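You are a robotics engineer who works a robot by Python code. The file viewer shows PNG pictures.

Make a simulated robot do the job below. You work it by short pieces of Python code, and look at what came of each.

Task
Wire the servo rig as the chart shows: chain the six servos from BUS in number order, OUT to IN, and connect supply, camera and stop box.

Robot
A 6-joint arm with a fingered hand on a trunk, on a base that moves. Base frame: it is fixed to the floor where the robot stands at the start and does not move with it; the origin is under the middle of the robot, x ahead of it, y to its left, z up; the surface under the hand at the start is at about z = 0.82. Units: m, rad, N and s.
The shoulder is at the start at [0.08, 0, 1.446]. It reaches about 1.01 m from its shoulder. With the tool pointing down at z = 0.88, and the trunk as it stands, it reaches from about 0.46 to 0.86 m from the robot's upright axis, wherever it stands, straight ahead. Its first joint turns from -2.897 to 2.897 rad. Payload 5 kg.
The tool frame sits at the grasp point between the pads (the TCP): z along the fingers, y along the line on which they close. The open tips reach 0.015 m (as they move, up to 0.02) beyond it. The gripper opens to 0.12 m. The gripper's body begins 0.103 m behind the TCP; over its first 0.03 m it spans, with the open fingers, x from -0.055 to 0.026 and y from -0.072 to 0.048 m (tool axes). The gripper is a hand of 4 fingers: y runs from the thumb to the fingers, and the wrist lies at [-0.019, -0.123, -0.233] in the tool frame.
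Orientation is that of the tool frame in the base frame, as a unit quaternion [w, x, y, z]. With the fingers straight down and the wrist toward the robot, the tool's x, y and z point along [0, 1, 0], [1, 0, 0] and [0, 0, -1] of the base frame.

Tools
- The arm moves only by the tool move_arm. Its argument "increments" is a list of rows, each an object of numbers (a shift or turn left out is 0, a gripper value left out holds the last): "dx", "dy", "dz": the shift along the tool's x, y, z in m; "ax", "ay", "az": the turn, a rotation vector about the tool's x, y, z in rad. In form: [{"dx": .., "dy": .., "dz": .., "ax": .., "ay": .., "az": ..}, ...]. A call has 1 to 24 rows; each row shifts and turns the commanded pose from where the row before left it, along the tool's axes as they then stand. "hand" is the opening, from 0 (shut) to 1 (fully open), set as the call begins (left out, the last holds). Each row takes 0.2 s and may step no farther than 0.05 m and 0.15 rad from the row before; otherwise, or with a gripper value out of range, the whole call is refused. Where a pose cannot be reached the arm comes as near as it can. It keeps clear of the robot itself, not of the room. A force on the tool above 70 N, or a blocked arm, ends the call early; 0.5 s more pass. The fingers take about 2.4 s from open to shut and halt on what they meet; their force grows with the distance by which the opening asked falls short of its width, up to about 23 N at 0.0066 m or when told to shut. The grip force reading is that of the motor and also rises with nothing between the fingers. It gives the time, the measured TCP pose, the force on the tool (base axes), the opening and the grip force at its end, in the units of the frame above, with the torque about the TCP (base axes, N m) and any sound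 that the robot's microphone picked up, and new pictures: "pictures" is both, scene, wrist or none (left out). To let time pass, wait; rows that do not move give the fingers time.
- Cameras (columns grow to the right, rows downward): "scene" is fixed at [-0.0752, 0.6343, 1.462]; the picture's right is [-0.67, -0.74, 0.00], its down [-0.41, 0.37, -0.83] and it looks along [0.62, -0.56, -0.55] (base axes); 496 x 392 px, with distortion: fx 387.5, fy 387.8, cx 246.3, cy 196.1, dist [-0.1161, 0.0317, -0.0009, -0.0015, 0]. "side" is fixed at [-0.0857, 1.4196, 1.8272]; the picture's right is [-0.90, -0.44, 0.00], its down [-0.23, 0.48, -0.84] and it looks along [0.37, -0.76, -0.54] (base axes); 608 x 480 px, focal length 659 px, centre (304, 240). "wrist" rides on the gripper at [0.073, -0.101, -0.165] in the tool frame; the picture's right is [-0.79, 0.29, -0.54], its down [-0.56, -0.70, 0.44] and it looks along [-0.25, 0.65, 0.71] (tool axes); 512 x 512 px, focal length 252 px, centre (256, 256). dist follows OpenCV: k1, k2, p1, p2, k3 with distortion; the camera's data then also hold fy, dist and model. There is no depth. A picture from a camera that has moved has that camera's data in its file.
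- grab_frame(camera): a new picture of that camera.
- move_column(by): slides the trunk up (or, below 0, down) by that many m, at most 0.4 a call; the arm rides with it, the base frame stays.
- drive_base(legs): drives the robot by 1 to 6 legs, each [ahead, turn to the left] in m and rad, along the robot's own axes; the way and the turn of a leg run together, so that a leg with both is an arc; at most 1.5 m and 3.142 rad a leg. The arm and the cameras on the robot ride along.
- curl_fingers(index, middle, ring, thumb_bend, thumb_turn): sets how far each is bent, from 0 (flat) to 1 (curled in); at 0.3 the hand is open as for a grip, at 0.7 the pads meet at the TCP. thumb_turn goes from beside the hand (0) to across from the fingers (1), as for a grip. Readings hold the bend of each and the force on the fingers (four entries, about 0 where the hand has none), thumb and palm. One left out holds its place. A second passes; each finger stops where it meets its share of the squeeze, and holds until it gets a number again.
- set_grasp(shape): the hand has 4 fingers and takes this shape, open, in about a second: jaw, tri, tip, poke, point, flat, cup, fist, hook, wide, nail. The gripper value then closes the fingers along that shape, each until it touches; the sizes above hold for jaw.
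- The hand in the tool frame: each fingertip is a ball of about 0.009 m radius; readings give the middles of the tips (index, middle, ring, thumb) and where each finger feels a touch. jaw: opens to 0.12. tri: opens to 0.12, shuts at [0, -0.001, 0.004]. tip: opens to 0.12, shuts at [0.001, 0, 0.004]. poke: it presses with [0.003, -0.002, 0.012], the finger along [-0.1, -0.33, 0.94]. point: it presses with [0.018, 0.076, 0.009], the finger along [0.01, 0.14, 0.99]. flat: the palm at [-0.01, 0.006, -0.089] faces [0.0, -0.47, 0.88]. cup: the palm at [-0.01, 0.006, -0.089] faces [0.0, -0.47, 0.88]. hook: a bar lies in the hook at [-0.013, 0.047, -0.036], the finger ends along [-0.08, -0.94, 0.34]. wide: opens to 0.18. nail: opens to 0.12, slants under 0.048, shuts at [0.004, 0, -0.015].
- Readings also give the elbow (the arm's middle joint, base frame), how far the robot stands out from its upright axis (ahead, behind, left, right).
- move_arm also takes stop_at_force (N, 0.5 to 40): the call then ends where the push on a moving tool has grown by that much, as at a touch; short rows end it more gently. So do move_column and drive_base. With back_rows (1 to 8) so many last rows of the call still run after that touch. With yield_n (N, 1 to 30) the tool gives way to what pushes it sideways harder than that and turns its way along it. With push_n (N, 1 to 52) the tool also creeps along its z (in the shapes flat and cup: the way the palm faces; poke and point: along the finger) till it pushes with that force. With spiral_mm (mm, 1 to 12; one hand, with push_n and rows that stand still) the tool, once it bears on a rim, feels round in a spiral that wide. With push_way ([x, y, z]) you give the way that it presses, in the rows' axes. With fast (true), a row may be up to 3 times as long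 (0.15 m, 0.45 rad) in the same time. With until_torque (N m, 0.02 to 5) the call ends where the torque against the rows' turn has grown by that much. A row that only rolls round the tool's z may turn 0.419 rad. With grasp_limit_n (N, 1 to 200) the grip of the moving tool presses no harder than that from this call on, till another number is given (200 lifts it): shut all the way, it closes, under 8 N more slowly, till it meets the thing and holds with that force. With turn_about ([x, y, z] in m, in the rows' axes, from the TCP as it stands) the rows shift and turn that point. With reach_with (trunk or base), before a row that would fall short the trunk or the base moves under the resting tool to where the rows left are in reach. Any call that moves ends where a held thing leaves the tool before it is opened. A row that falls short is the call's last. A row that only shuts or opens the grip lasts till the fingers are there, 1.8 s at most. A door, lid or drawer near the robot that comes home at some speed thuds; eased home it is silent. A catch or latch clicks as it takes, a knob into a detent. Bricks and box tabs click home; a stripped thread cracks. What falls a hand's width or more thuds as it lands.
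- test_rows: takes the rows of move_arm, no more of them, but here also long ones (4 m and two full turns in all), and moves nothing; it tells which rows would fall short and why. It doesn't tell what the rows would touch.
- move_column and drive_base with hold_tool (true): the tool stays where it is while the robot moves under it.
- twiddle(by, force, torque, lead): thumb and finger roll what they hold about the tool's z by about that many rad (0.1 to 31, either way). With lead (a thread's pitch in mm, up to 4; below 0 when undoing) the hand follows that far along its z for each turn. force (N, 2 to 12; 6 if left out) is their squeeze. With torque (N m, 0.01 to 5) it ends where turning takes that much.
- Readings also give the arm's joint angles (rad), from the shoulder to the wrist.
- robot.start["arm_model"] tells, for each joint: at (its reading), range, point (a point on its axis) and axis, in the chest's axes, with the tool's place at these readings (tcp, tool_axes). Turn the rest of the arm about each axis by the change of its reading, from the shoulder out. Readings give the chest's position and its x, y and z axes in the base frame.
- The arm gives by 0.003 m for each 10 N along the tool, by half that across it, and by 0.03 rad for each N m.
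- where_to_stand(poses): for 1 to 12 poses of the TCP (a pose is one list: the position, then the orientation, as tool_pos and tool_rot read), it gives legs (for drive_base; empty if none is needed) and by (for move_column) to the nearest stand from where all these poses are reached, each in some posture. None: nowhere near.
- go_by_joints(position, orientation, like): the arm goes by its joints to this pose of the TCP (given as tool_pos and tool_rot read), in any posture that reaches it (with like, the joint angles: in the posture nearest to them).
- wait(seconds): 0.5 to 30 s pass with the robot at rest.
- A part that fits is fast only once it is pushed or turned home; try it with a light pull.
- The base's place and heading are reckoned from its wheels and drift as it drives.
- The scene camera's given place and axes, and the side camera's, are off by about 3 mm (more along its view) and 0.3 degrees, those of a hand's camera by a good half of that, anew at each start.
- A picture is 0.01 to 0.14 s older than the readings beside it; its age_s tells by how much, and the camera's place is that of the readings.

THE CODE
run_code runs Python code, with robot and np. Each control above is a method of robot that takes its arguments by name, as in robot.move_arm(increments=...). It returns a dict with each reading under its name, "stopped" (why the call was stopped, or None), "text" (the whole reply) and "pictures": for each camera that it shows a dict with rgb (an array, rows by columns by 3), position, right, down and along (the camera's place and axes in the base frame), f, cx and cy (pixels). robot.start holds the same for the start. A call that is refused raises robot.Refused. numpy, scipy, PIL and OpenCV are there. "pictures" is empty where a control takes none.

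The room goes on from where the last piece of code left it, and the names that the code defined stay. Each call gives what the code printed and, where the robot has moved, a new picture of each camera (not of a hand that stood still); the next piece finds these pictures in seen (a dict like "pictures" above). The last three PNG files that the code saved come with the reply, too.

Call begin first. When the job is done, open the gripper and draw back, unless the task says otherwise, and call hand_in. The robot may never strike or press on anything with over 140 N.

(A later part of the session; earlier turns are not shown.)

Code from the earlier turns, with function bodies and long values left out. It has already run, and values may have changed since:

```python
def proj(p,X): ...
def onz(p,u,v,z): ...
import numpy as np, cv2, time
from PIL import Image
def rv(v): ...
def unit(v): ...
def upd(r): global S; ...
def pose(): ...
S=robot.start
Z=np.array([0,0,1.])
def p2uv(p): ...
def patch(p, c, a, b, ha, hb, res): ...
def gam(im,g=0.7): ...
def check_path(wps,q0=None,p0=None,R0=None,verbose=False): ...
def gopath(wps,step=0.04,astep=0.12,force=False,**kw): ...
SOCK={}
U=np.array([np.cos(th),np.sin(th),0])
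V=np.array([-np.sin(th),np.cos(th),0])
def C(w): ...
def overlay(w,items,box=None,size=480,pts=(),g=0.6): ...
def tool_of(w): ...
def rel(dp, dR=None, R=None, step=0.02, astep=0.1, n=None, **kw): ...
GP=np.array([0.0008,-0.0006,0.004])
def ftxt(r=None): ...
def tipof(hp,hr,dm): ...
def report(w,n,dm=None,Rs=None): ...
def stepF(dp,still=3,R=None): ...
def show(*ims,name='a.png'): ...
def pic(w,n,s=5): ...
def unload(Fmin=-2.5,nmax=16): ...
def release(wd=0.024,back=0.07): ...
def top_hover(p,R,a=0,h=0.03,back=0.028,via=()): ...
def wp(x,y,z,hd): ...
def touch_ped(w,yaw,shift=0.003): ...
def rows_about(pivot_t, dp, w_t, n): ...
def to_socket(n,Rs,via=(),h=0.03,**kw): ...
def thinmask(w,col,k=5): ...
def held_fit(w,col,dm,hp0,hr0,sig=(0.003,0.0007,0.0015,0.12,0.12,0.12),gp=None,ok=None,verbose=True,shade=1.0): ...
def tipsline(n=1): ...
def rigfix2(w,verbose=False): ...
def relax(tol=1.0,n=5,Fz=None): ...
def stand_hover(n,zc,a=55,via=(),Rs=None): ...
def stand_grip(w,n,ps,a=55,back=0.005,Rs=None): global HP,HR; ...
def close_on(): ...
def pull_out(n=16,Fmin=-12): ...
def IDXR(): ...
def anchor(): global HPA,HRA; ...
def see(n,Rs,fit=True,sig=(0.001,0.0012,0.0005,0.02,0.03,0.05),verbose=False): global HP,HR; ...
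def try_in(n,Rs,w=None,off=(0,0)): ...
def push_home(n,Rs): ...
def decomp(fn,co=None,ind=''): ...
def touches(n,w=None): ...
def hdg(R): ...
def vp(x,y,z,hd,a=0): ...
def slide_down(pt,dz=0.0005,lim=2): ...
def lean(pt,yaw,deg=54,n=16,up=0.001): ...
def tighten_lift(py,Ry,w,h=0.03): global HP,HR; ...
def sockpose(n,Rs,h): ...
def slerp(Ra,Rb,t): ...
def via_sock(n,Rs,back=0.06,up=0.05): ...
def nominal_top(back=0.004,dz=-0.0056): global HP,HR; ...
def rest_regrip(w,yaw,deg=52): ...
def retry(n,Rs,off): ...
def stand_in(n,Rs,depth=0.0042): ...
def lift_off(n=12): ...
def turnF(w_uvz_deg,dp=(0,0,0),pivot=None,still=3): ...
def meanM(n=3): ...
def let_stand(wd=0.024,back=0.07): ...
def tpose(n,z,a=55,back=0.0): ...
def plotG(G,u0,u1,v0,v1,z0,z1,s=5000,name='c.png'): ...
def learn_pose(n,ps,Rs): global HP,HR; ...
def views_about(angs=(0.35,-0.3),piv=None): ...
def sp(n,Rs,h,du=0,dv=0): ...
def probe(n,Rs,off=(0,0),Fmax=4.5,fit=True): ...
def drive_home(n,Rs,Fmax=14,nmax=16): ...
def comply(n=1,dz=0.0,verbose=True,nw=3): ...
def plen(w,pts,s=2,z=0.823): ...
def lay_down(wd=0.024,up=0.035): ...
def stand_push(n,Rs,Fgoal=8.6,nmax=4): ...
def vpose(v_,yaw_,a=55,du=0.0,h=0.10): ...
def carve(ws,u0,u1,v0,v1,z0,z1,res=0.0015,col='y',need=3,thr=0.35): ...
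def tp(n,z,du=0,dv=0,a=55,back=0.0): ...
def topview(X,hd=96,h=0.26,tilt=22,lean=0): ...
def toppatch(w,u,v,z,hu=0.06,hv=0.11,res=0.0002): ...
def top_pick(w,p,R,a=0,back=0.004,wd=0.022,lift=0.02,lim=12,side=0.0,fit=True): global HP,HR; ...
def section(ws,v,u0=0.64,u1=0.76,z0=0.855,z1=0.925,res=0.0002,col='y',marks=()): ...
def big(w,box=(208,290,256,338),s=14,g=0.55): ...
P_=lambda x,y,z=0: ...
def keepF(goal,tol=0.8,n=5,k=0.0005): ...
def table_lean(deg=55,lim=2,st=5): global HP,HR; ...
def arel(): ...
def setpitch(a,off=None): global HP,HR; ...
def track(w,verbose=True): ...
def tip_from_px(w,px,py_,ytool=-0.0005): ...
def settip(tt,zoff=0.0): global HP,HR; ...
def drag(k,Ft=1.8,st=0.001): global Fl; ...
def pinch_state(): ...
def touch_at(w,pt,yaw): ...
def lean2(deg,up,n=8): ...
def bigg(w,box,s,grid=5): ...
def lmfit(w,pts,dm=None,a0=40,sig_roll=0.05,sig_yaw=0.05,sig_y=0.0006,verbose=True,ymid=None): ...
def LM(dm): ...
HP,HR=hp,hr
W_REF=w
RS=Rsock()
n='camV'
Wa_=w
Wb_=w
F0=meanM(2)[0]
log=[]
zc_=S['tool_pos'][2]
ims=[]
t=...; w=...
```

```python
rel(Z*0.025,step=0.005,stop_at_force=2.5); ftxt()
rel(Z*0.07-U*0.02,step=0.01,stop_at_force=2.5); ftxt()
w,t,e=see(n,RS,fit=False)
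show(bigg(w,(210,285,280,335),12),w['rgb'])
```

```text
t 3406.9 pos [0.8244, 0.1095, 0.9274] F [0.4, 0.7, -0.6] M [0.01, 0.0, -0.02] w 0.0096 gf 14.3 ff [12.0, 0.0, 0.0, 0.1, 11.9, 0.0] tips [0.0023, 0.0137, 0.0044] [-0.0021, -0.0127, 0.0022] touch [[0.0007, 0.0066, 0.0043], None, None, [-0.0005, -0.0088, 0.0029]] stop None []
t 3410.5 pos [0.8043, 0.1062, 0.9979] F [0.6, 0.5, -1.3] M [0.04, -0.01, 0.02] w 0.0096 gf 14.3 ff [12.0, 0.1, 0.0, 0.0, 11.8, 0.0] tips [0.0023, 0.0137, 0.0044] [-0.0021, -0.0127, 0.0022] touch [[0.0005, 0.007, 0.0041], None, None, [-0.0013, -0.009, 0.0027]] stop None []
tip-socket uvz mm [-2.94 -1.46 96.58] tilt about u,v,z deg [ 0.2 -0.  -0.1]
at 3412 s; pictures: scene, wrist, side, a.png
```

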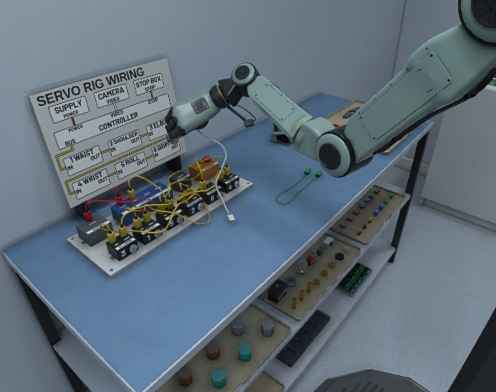

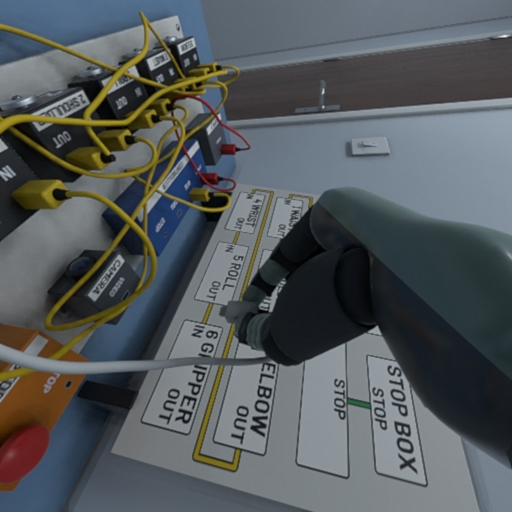

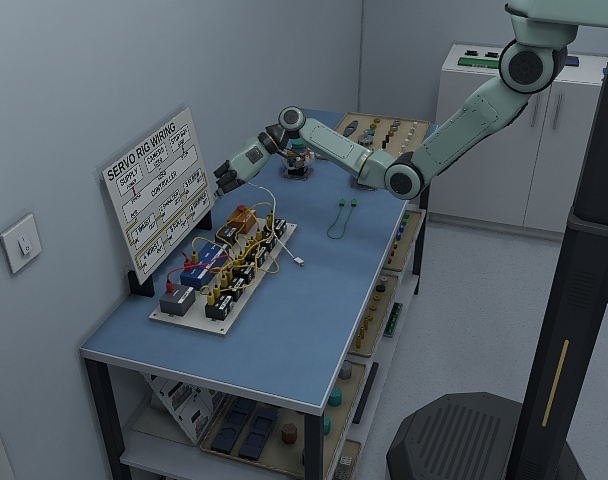

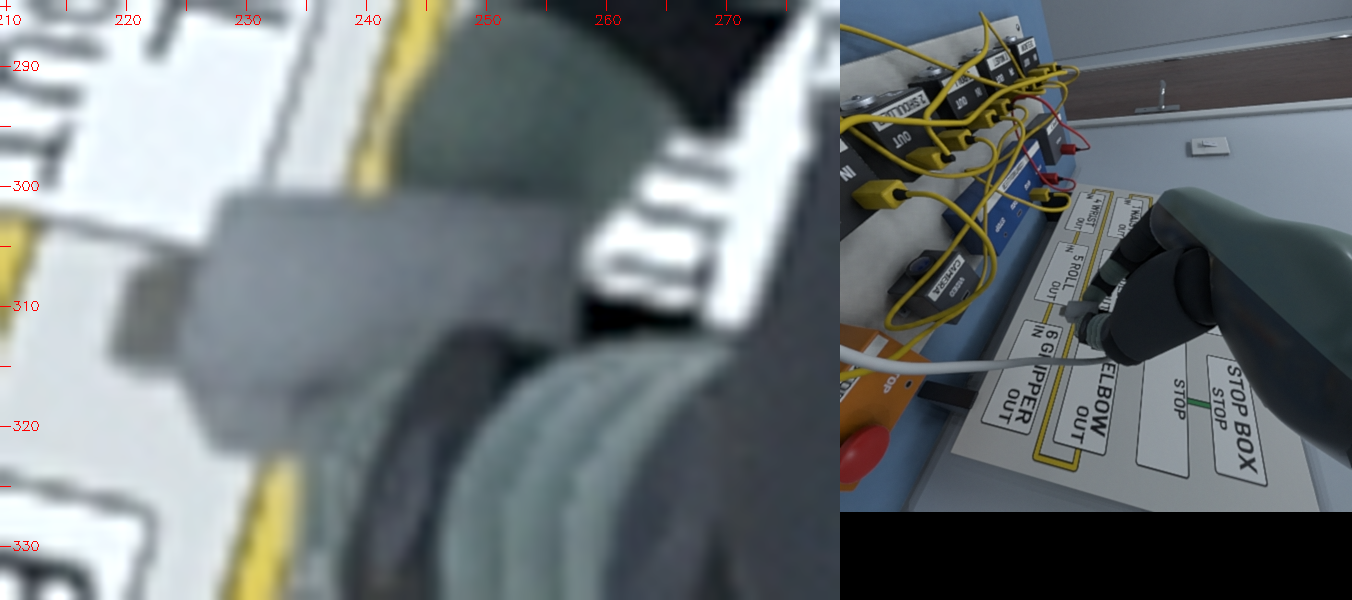

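```python
DW=(0.0258,0.0155,0.0112,0.0068,0.0085,0.003); DM=DW; L_=LM(DW)
pts=[(L_['ff'],(228.2,300.0)),(L_['fn'],(223.3,315.3)),(L_['rf'],(259.3,301.0)),(L_['fnb'],(227.3,322.4)),(L_['tf'],(220.6,305.6)),(L_['tn'],(218.0,313.2))]
for sy in (0.05,0.15):
    hp,hr=lmfit(w,pts,sig_yaw=sy,sig_roll=0.06,a0=45)
    print('tip',(tipof(hp,hr,DM)*1000).round(1))
print('old tip',(tipof(HP,HR,DM)*1000).round(1))
hp0,hr0=lmfit(W_REF,[(L_['ff'],(227.9,295.8)),(L_['fn'],(222.5,312.3)),(L_['rf'],(257.9,299.0)),(L_['rn'],(254.6,315.0)),(L_['fnb'],(226.5,318.4)),(L_['tf'],(220.6,300.5)),(L_['tn'],(217.8,309.0))],ymid=0.0014)
p,R=tool_of(w)
show(overlay(w,[(p+R@hp,R@hr,DM)],(205,275,285,355),size=640))
```

```text
centre from tips-mid [ 7.4  0.2 -2.9] a_rel 44.0 roll 0.8 yaw 6.5 res px [ 0.4 -0.7  0.2 -0.  -0.7  0.1 -0.4  0.4  0.4 -0.4  0.1  0.6]
tip [17.5 -2.8 24. ]
centre from tips-mid [ 7.3  0.1 -2.9] a_rel 43.4 roll 1.1 yaw 7.2 res px [ 0.3 -0.7  0.4 -0.  -0.6  0.  -0.5  0.5  0.3 -0.4  0.1  0.6]
tip [17.6 -3.  23.8]
old tip [19.7 -0.1 22.9]
centre from tips-mid [ 8.  -0.3 -0.9] a_rel 42.8 roll -2.8 yaw 4.2 res px [ 0.4 -0.5  0.3 -0.6  0.4 -0.6 -0.5  0.5 -0.4  0.3  0.1  0.3 -0.2  0.6]
at 3412 s; pictures: a.png
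```

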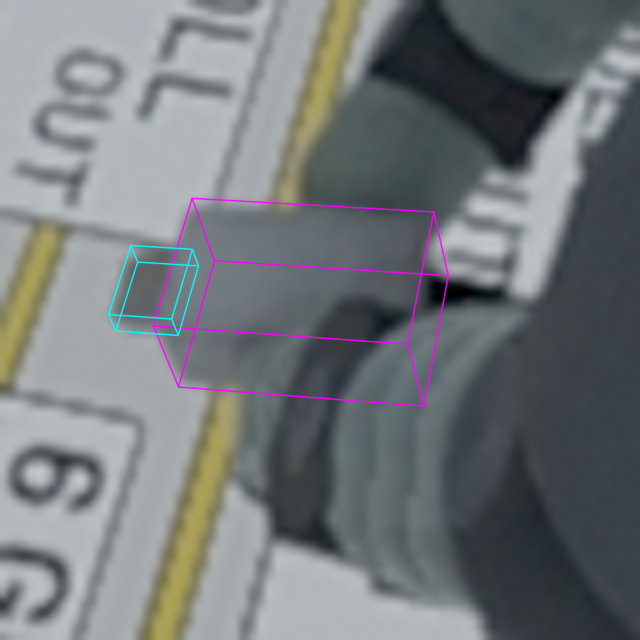

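```python
HP,HR=hp,hr; anchor()
n='cV'
wps=[sp(n,RS,0.10,0.0,-0.06),sp(n,RS,0.085,0.028,0),sp(n,RS,0.03,0.028,0)]
print(check_path(wps))
gopath(wps,step=0.012,astep=0.1,stop_at_force=3); ftxt()
w,t,e=see(n,RS,fit=False)
show(pic(w,n,5),w['rgb'])
```

```text
(1.7061900706323421e-09, np.float64(0.08199470333871561), np.float64(1.0540308398663185), array([-0.117 ,  0.6103,  0.    ,  1.024 ,  0.9371, -1.0151, -2.1007]))
t 3423.6 pos [0.8166, 0.236, 0.9291] F [-0.1, -0.6, -0.1] M [0.0, -0.01, -0.02] w 0.0096 gf 14.0 ff [12.0, 0.0, 0.0, 0.0, 11.9, 0.0] tips [0.0023, 0.0137, 0.0044] [-0.0031, -0.0129, 0.003] touch [[0.0006, 0.007, 0.0045], None, None, [-0.0015, -0.0088, 0.0029]] stop None []
tip-socket uvz mm [28.12 -1.06 29.25] tilt about u,v,z deg [0.1 0.1 0.3]
at 3425 s; pictures: scene, wrist, side, a.png
```

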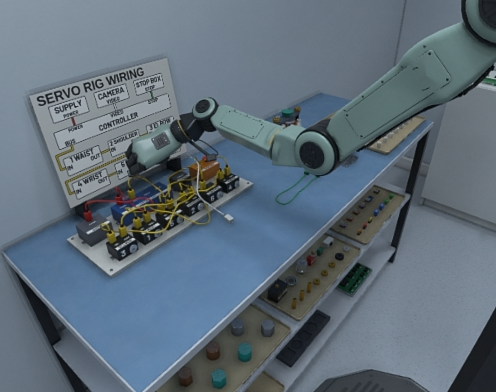

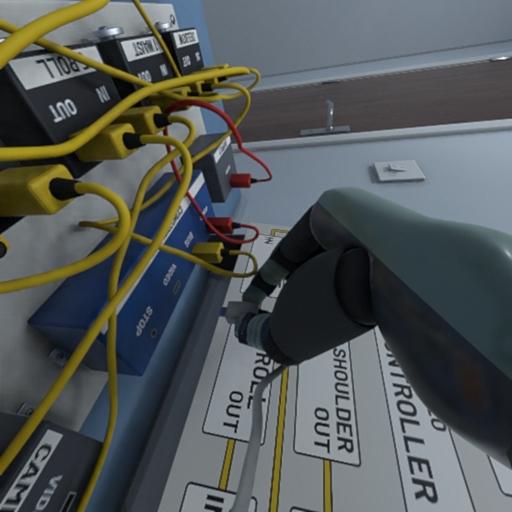

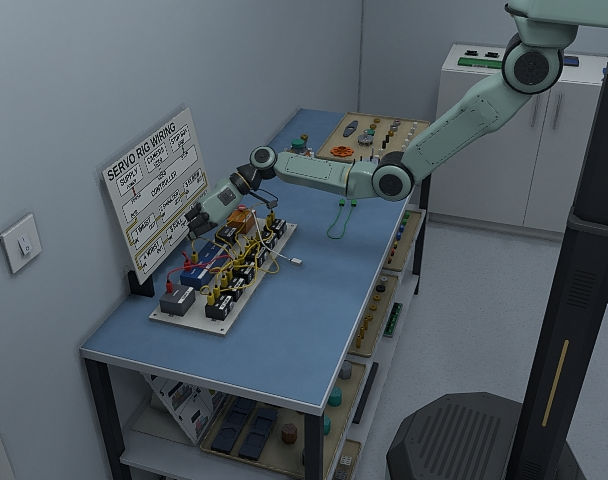

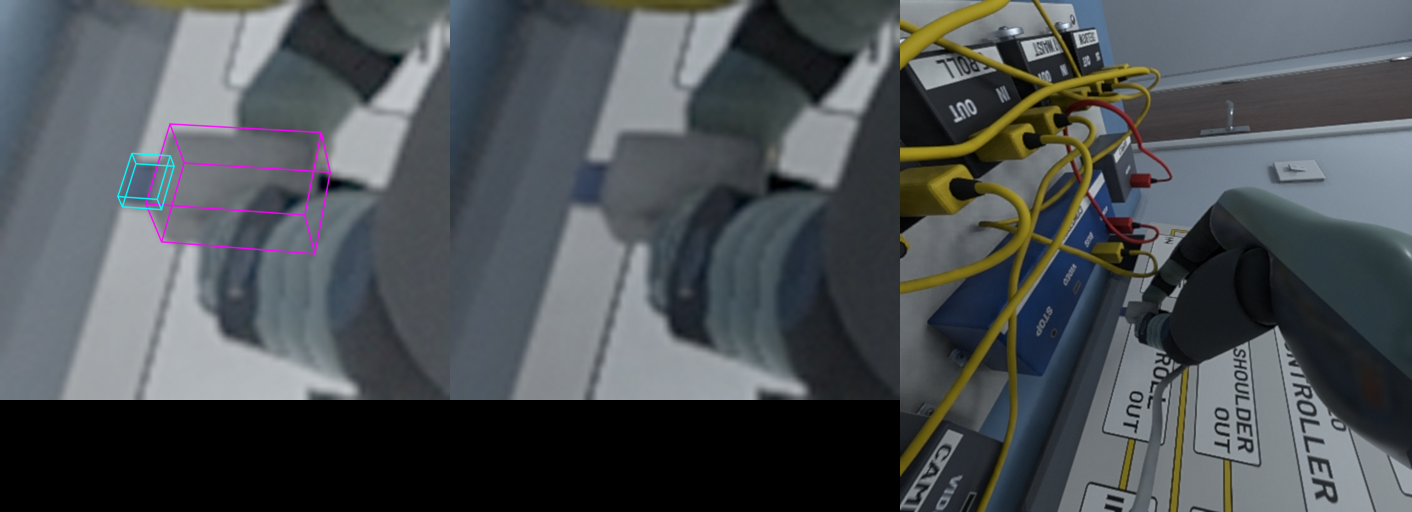

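```python
rel(Z*(0.006-t[2])-V*(t@V),step=0.006,stop_at_force=2.5)
rel(-U*(t@U),step=0.005,stop_at_force=2.5); ftxt()
w,t,e=see(n,RS,fit=False)
print(proj(w,SOCK[n]))
show(bigg(w,(205,285,275,335),12),w['rgb'])
```

```text
t 3432.3 pos [0.7872, 0.2309, 0.9052] F [0.3, 0.1, 1.5] M [0.03, 0.05, -0.01] w 0.0097 gf 13.7 ff [12.2, 0.0, 0.0, 0.1, 12.0, 0.0] tips [0.0023, 0.0137, 0.0044] [-0.0031, -0.0129, 0.003] touch [[0.0004, 0.0072, 0.003], None, None, [-0.0014, -0.0091, 0.0026]] stop None []
no rigfix
tip-socket uvz mm [-0.93 -0.2   5.62] tilt about u,v,z deg [0.2 0.2 0.4]
[213.9662 310.5236]
at 3434 s; pictures: scene, wrist, side, a.png
```

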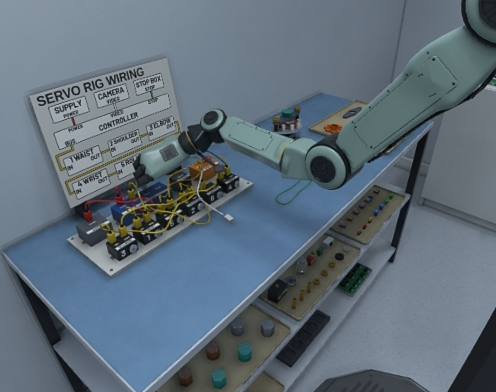

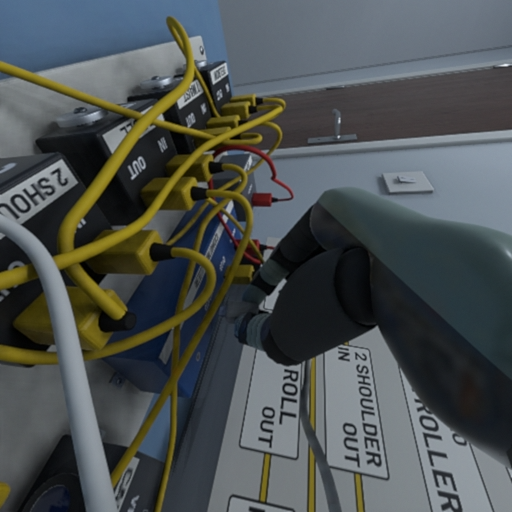

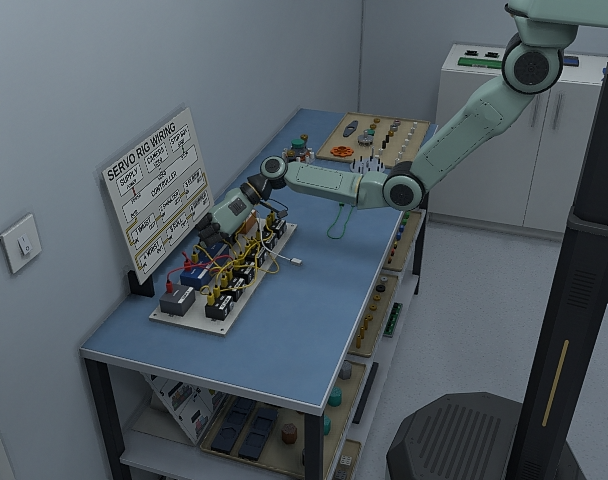

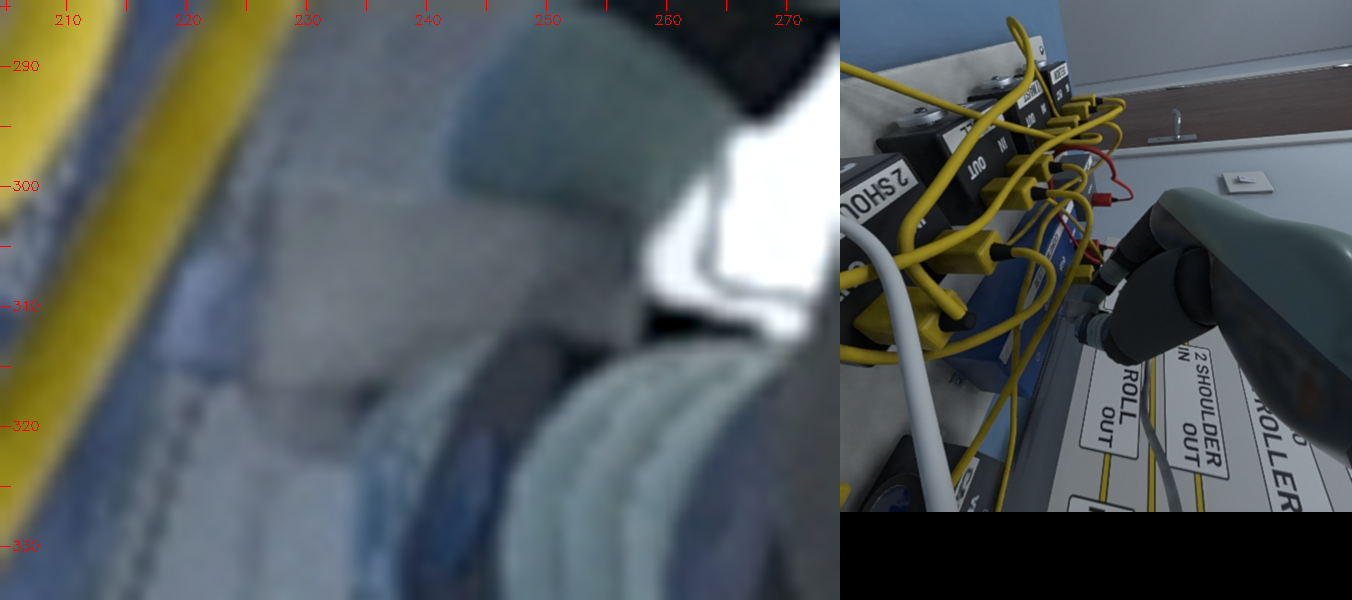

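```python
RSt=rv(V*np.radians(10))@RS
p,R=pose(); tip=tipof(HP,HR,DM)
upd(robot.move_arm(increments=rows_about(tip,[0,0,0],R.T@(V*np.radians(10)),4)+[{}]*2))
ftxt()
w,t,e=see(n,RSt,fit=False)
print(proj(w,SOCK[n]),proj(w,tool_of(w)[0]+tool_of(w)[1]@tip))
show(bigg(w,(200,285,270,335),12),w['rgb'])
```

```text
t 3438.7 pos [0.7924, 0.2333, 0.9064] F [-0.56, -0.26, 0.24] M [0.0, 0.03, 0.0] w 0.0097 gf 14.0 ff [12.1, 0.0, 0.0, 0.0, 12.1, 0.1] tips [0.0023, 0.0137, 0.0044] [-0.0031, -0.0129, 0.003] touch [[0.001, 0.0076, 0.0032], None, None, [-0.0002, -0.0082, 0.0036]] stop None []
tip-socket uvz mm [ 0.38 -0.33  6.53] tilt about u,v,z deg [-0.1  0.   0.4]
[212.999  310.1628] [219.9308 310.4796]
at 3440 s; pictures: scene, wrist, side, a.png
```

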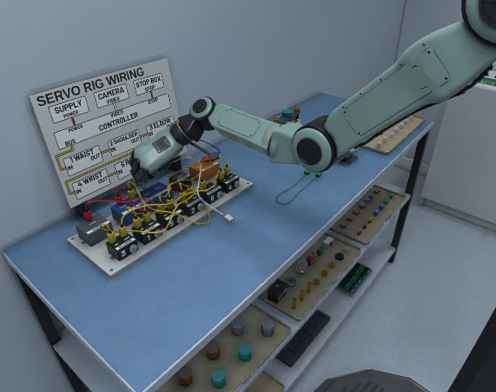

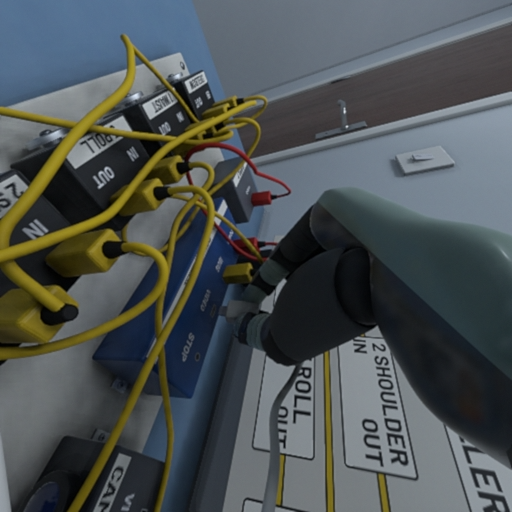

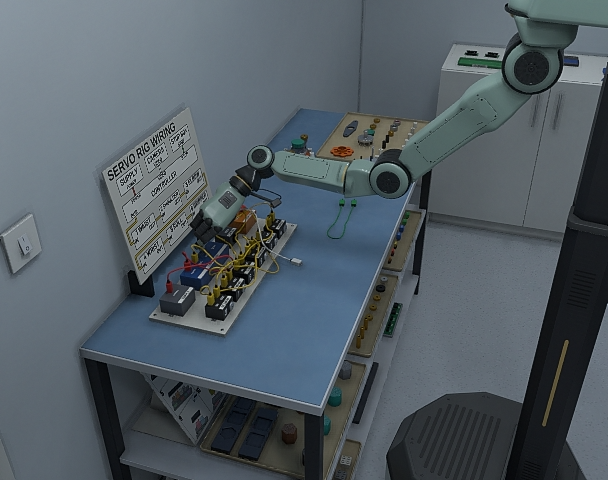

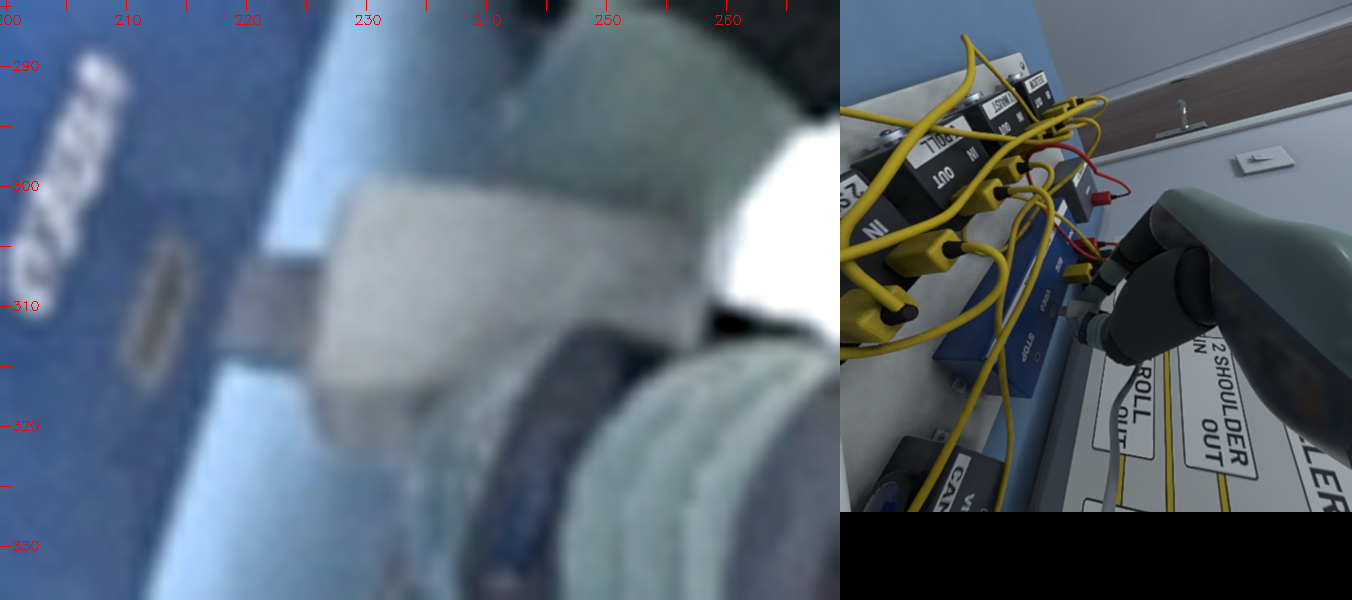

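```python
rel(np.array([-t[0],-t[1],0.002-t[2]]),step=0.002)
w,t,e=see(n,RSt,fit=False); ims=[bigg(w,(200,290,250,330),12)]
F0=meanM(2)[0]; print(F0)
log=[]
for i in range(8):
    F=stepF((0,0,-0.0008)); log.append(F.round(1).tolist())
    if F[2]-F0[2]>1.8: break
print(log)
w,t,e=see(n,RSt,fit=False); ims.append(bigg(w,(200,290,250,330),12)); ftxt()
show(*ims)
```

```text
tip-socket uvz mm [ 0.19 -0.6   2.35] tilt about u,v,z deg [0.1 0.1 0.3]
[-0.573  -0.4438  0.155 ]
[[-0.4, -0.5, 0.5], [-0.1, -0.4, 0.2], [-0.3, -0.7, 0.0], [-0.6, -0.2, 0.4], [-0.2, -0.3, 1.0], [-0.3, -0.8, 1.3], [-0.3, -0.5, 1.1], [-0.0, -0.5, 1.0]]
tip-socket uvz mm [-0.04  0.51 -4.75] tilt about u,v,z deg [0.  0.2 0.3]
t 3456.9 pos [0.7928, 0.2334, 0.8955] F [0.39, -0.48, 0.74] M [0.02, 0.03, 0.01] w 0.0097 gf 14.3 ff [12.2, 0.0, 0.0, 0.1, 12.1, 0.1] tips [0.0023, 0.0137, 0.0044] [-0.0018, -0.0128, 0.0034] touch [[0.0007, 0.0065, 0.0049], None, None, [-0.0009, -0.0091, 0.0026]] stop None []
at 3457 s; pictures: scene, wrist, side, a.png
```

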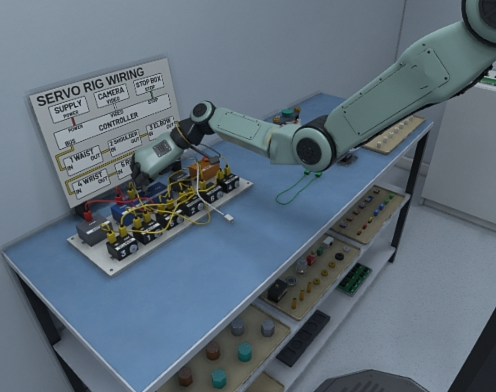

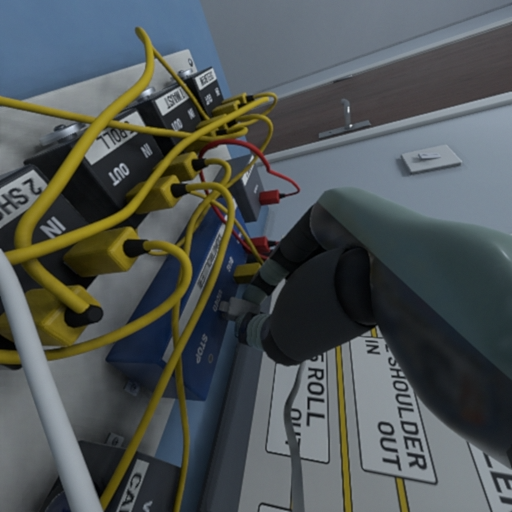

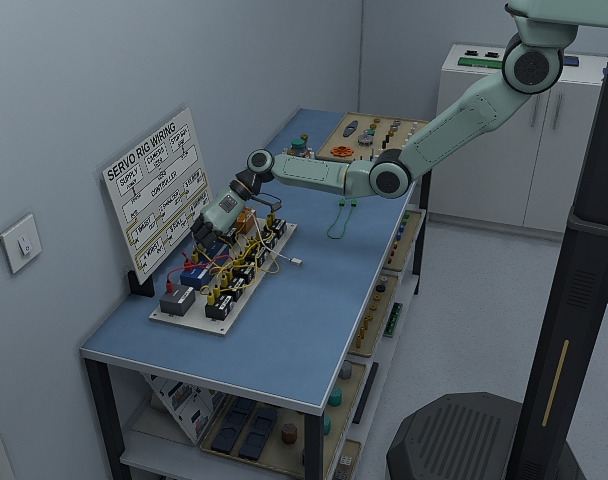

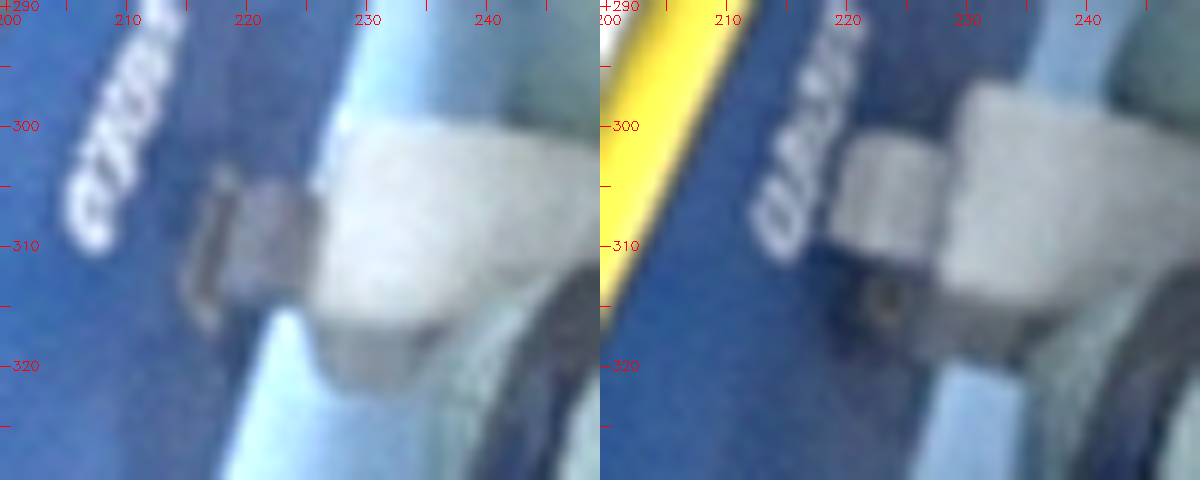

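```python
print(proj(w,SOCK[n]))
for px in [(220.3,300.8),(218.2,309.5),(219.3,305.2)]:
    X=onz(w,px[0],px[1],0.8716); print(px,(p2uv(X-SOCK[n])*1000).round(1))
p,R=tool_of(w); ft=np.array(S['fingertips']); mid=(ft[0]+ft[3])/2
print('pinch',(p2uv(p+R@mid-SOCK[n])*1000).round(1),'line',p2uv(R@unit(ft[0]-ft[3])).round(3))
show(bigg(w,(205,285,275,335),16))
```

```text
[224.8719 310.7978]
(220.3, 300.8) [-12.7   0.6   1.3]
(218.2, 309.5) [-11.7  -6.9   1.3]
(219.3, 305.2) [-12.1  -3.2   1.3]
pinch [ 2.1  0.6 21.8] line [-0.104  0.995  0.005]
at 3457 s; pictures: a.png
```

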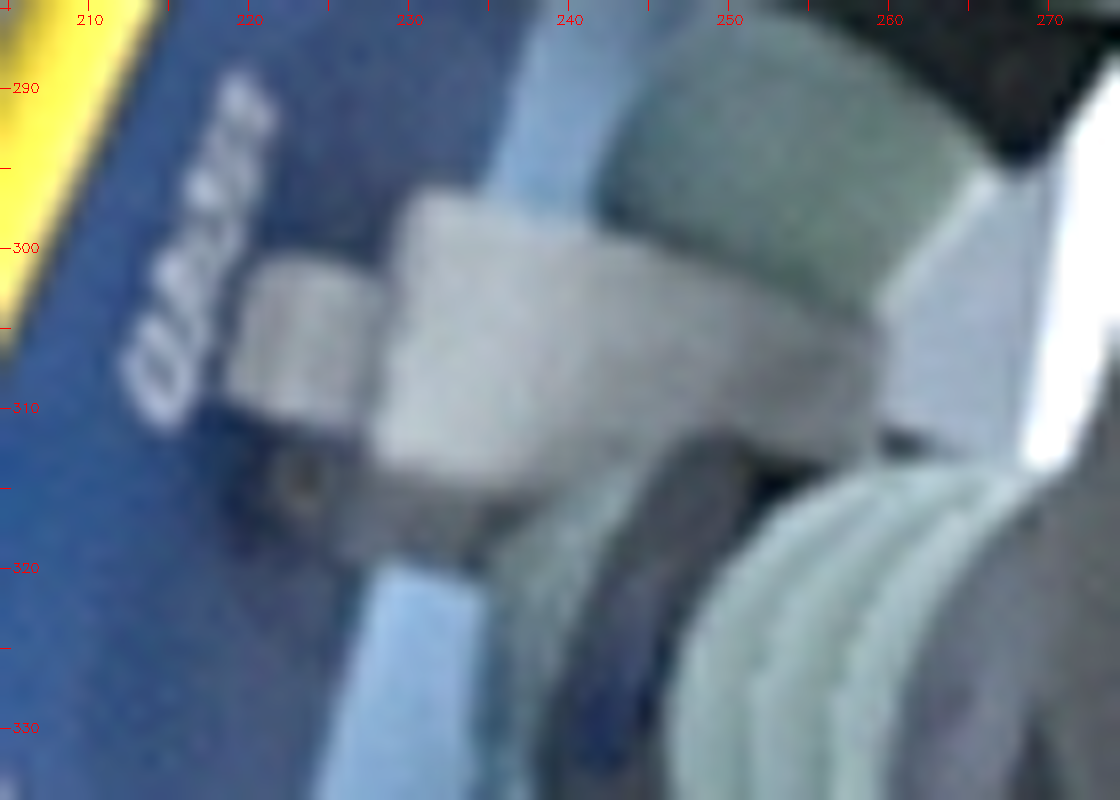

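```python
def pinch_uvz(w):
    p,R=tool_of(w); ft=np.array(S['fingertips']); mid=(ft[0]+ft[3])/2
    q=p2uv(p+R@mid-SOCK[n]); print('pinch',(q*1000).round(1),'line',p2uv(R@unit(ft[0]-ft[3])).round(3)); return q
rel(Z*0.004,step=0.002)
turnF([0,0,-5],(0,0,0),pivot=GP)
rel(U*0.027+V*0.001,step=0.004,stop_at_force=2.5)
rel(-Z*0.0075,step=0.002,stop_at_force=2); ftxt()
w,t,e=see(n,RSt,fit=False); pinch_uvz(w)
Image.fromarray(gam(patch(w,SOCK[n],U,V,0.025,0.03,0.0001))).save('b.png')
show(bigg(w,(195,280,275,340),10))
```

```text
t 3466.9 pos [0.8192, 0.2394, 0.8933] F [0.2, -0.2, 2.3] M [0.04, 0.06, -0.01] w 0.0097 gf 13.7 ff [12.2, 0.1, 0.1, 0.1, 12.0, 0.0] tips [0.0023, 0.0137, 0.0044] [-0.0017, -0.012, 0.0027] touch [[0.0013, 0.0074, 0.004], None, None, [-0.0001, -0.009, 0.0028]] stop None []
tip-socket uvz mm [26.64  1.86 -7.23] tilt about u,v,z deg [-0.  -0.1 -4.7]
pinch [28.5  2.2 19.6] line [ 0.001  1.    -0.019]
at 3468 s; pictures: scene, wrist, side, b.png, a.png
```

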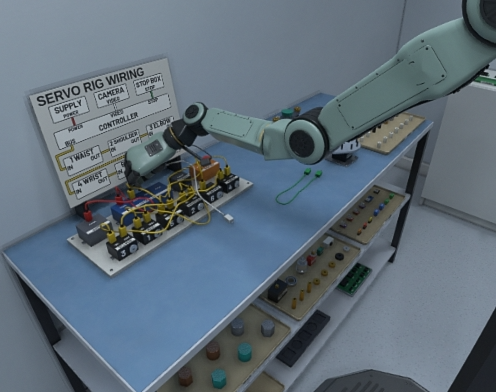

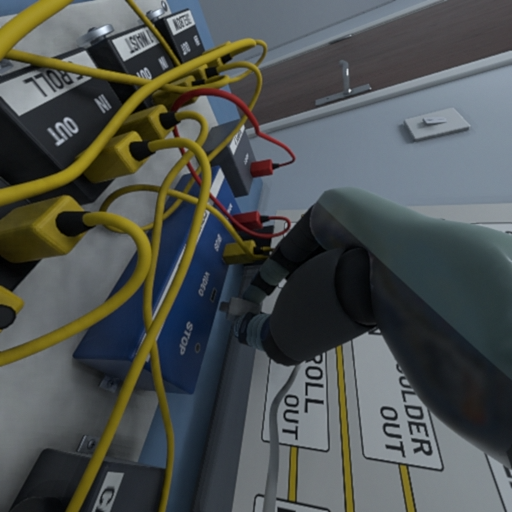

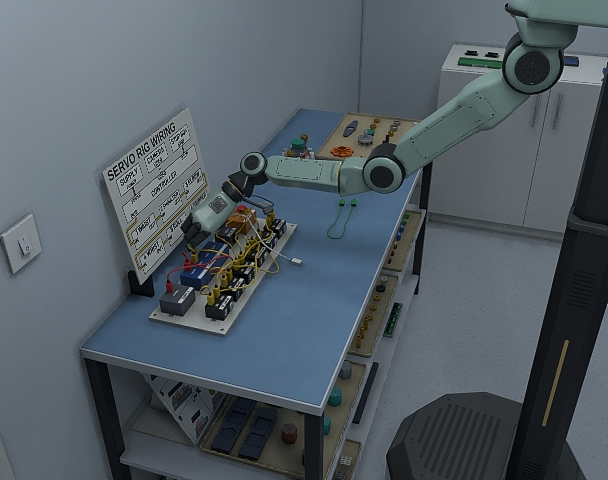

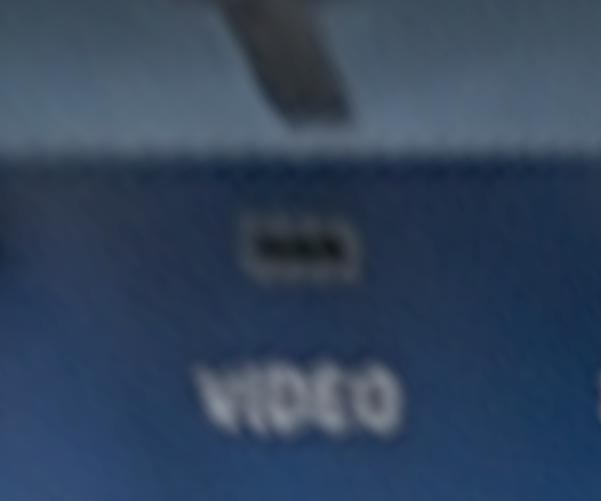

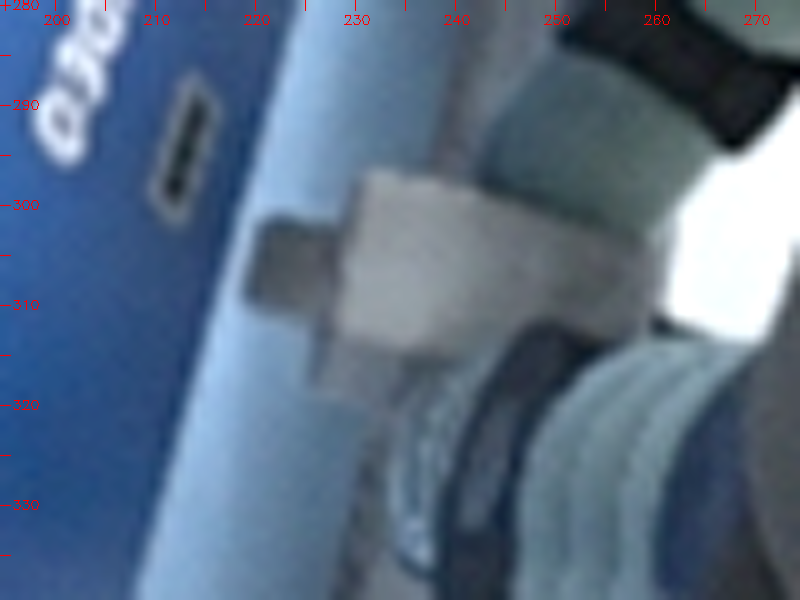

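```python
stepF((0,0,-0.0015))
ims=[]
for j in range(3):
    log=[]
    for i in range(4):
        F=stepF(-U*0.0015+Z*(0.0002 if j>0 else 0)); log.append(F.round(1).tolist())
        if abs(F[0])>3.5: break
    print(log)
    w,t,e=see(n,RSt,fit=False); pinch_uvz(w)
    ims.append(bigg(w,(205,285,265,330),8))
    if abs(F[0])>3.5: break
show(*ims)
```

```text
[[0.3, -0.6, 1.4], [0.4, -0.6, 1.6], [0.4, -0.7, 1.2], [0.8, -0.5, 0.8]]
tip-socket uvz mm [21.13  1.39 -8.61] tilt about u,v,z deg [-0.2 -0.1 -4.8]
pinch [23.   1.8 18.2] line [ 0.003  1.    -0.021]
[[1.1, -0.5, 1.2], [0.9, -0.4, 1.4], [1.1, -0.3, 1.4], [1.2, -0.7, 1.2]]
tip-socket uvz mm [15.49  1.29 -8.77] tilt about u,v,z deg [-0.  -0.2 -4.8]
pinch [17.2  1.9 18.2] line [ 0.011  1.    -0.029]
[[1.2, -0.3, 1.0], [1.4, -0.8, 1.4], [1.5, -1.3, 1.3], [0.9, -1.3, 0.8]]
tip-socket uvz mm [ 8.71  1.76 -7.79] tilt about u,v,z deg [-0.  -0.4 -4.8]
pinch [10.8  1.5 19.1] line [-0.022  0.999 -0.025]
at 3490 s; pictures: scene, wrist, side, a.png
```

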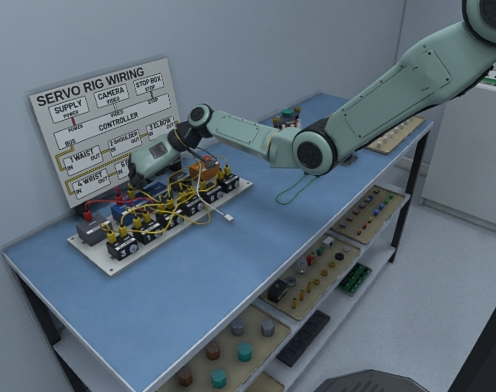

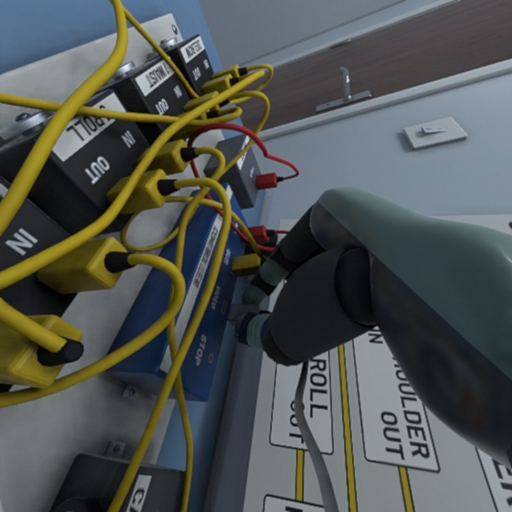

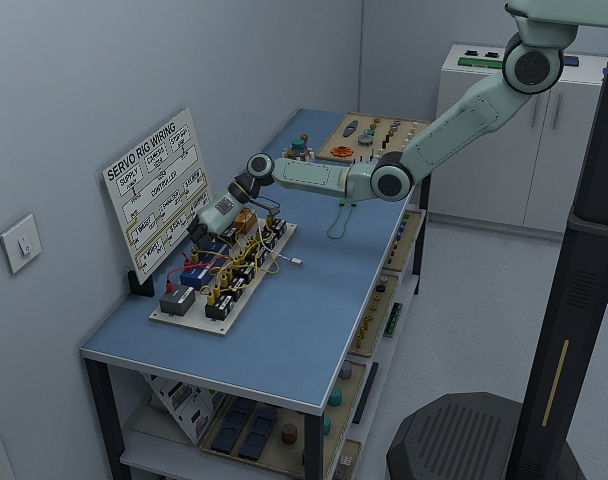

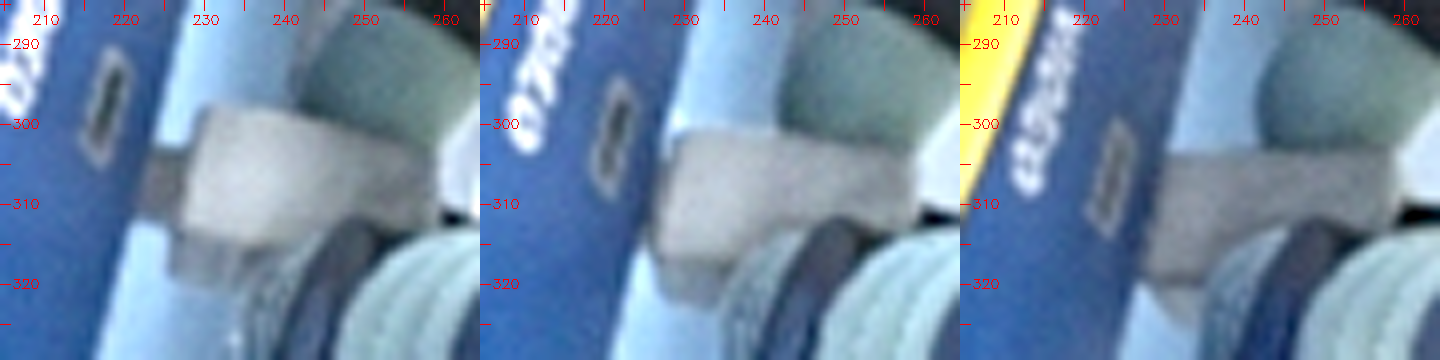

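```python
stepF(U*0.0005)
rel(Z*0.013,step=0.003,stop_at_force=2.5)
rel(-U*0.016,step=0.004,stop_at_force=2.5); ftxt()
w,t,e=see(n,RSt,fit=False); pinch_uvz(w); print(proj(w,SOCK[n]))
show(bigg(w,(205,285,275,335),16))
```

```text
t 3497.8 pos [0.7847, 0.2343, 0.9054] F [0.1, -0.6, 0.9] M [-0.01, -0.01, 0.04] w 0.0097 gf 14.5 ff [11.9, 0.1, 0.0, 0.1, 12.0, 0.1] tips [0.0023, 0.0137, 0.0044] [-0.0025, -0.0131, 0.0029] touch [[0.001, 0.0069, 0.0039], None, None, [-0.0017, -0.0087, 0.0029]] stop None []
tip-socket uvz mm [-7.08  1.05  4.54] tilt about u,v,z deg [-0.1 -0.4 -4.9]
pinch [-5.   0.8 31.5] line [-0.021  0.999 -0.025]
[218.3678 315.8844]
at 3499 s; pictures: scene, wrist, side, a.png
```

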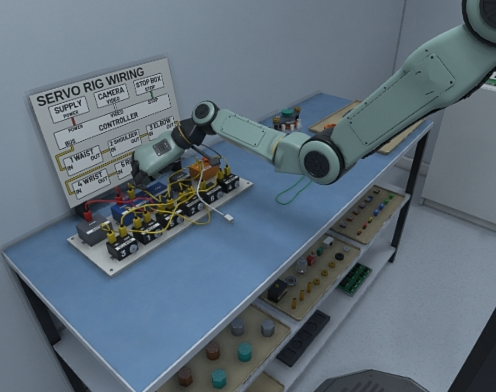

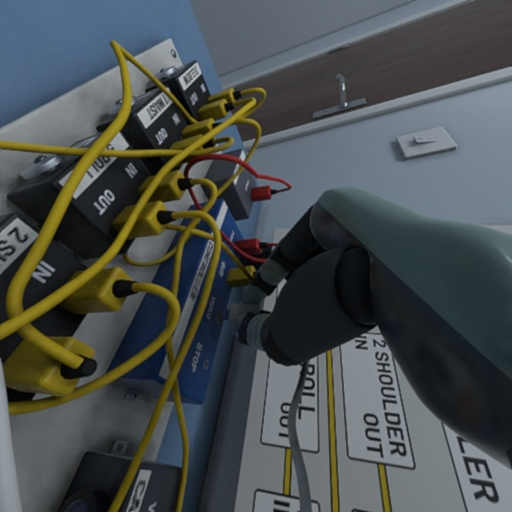

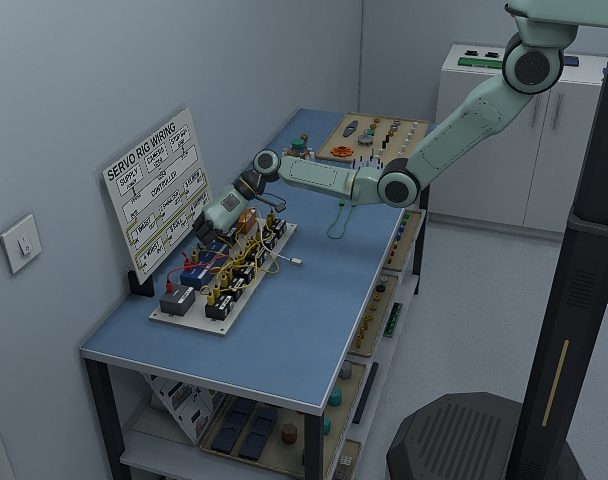

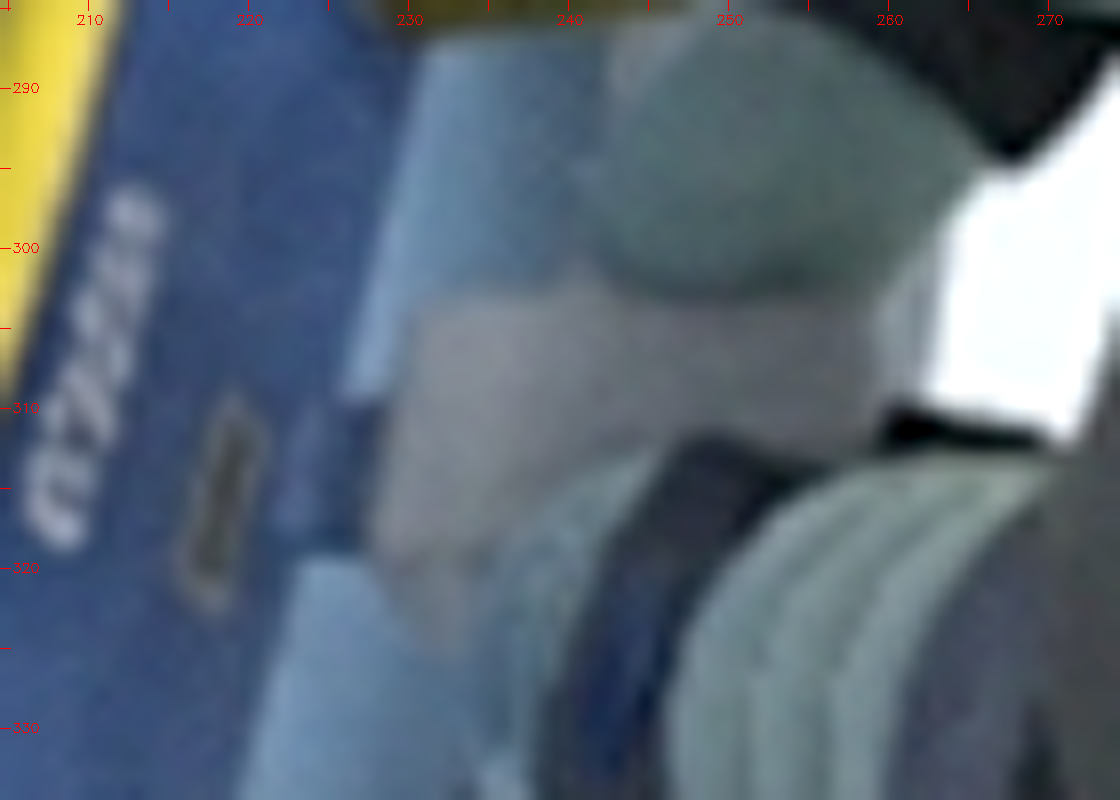

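```python
p,R=tool_of(w); ft=np.array(S['fingertips']); mid=p+R@((ft[0]+ft[3])/2); ln=R@unit(ft[0]-ft[3])
for dz in (0.004,0.005,0.006,0.007,0.008):
    X=onz(w,222.25,313.65,0.8703+dz); print(dz,(p2uv(X-SOCK[n])*1000).round(1),'dist %.1f'%(np.linalg.norm(X-mid)*1000),'along line %.1f'%((X-mid)@ln*1000))
pts=[(L_['ff'],(230.6,302.6)),(L_['fn'],(227,319.3)),(L_['rf'],(259.8,302.5)),(L_['fnb'],(231.5,325.8)),(L_['tf'],(223.2,309.5)),(L_['tn'],(221.3,317.8))]
hp,hr=lmfit(w,pts,sig_yaw=0.15,sig_roll=0.1,a0=52)
HP,HR=hp,hr; anchor(); t,e=report(w,n,Rs=RS)
```

```text
0.004 [-1.3  1.3  4. ] dist 27.7 along line 1.1
0.005 [-3.   0.3  5. ] dist 26.6 along line 0.2
0.006 [-4.6 -0.6  6. ] dist 25.5 along line -0.7
0.007 [-6.3 -1.5  7. ] dist 24.6 along line -1.7
0.008 [-7.9 -2.5  8. ] dist 23.9 along line -2.6
centre from tips-mid [ 6.1 -0.3 -5.7] a_rel 47.8 roll -3.6 yaw 9.0 res px [-0.2  0.2 -0.2  0.2  0.3 -0.3 -0.5  0.2  0.4 -0.5  0.2  0.2]
tip-socket uvz mm [-1.64  0.39  5.25] tilt about u,v,z deg [-1.4  5.  -0.6]
at 3499 s; pictures: none, as the robot has not moved
```

```python
rel(-U*(t@U+0.0003)-V*(t@V)+Z*(0.002-t[2]),step=0.002)
w,t,e=see(n,RS,fit=False); print(proj(w,SOCK[n])); ims=[bigg(w,(208,298,243,330),12)]
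if np.hypot(t@U+0.0003,t@V)>0.0005:
    rel(-U*(t@U+0.0003)-V*(t@V),step=0.002)
F0=meanM(2)[0]; print(F0)
for j in range(2):
    log=[]
    for i in range(3 if j==0 else 2):
        F=stepF((0,0,-0.0008)); log.append(F.round(1).tolist())
        if F[2]-F0[2]>1.0: break
    print(log)
    w,t,e=see(n,RS,fit=False); print(proj(w,SOCK[n])); ims.append(bigg(w,(208,298,243,330),12))
    if F[2]-F0[2]>1.0: break
show(*ims)
```

```text
tip-socket uvz mm [-0.58  0.79  2.41] tilt about u,v,z deg [-1.4  5.2 -0.5]
[220.7053 315.6222]
[ 0.2663  0.0304 -0.47  ]
[[-0.1, -0.2, -0.2], [-0.0, 0.2, -0.3], [0.1, -0.1, -0.2]]
tip-socket uvz mm [-1.02 -0.69  1.43] tilt about u,v,z deg [-1.3  5.3 -0.5]
[222.3513 314.2859]
[[0.0, 0.1, 0.3], [0.1, 0.0, 0.5]]
tip-socket uvz mm [-0.83 -0.43 -0.78] tilt about u,v,z deg [-1.3  5.2 -0.5]
[224.5064 314.3715]
at 3515 s; pictures: scene, wrist, side, a.png
```

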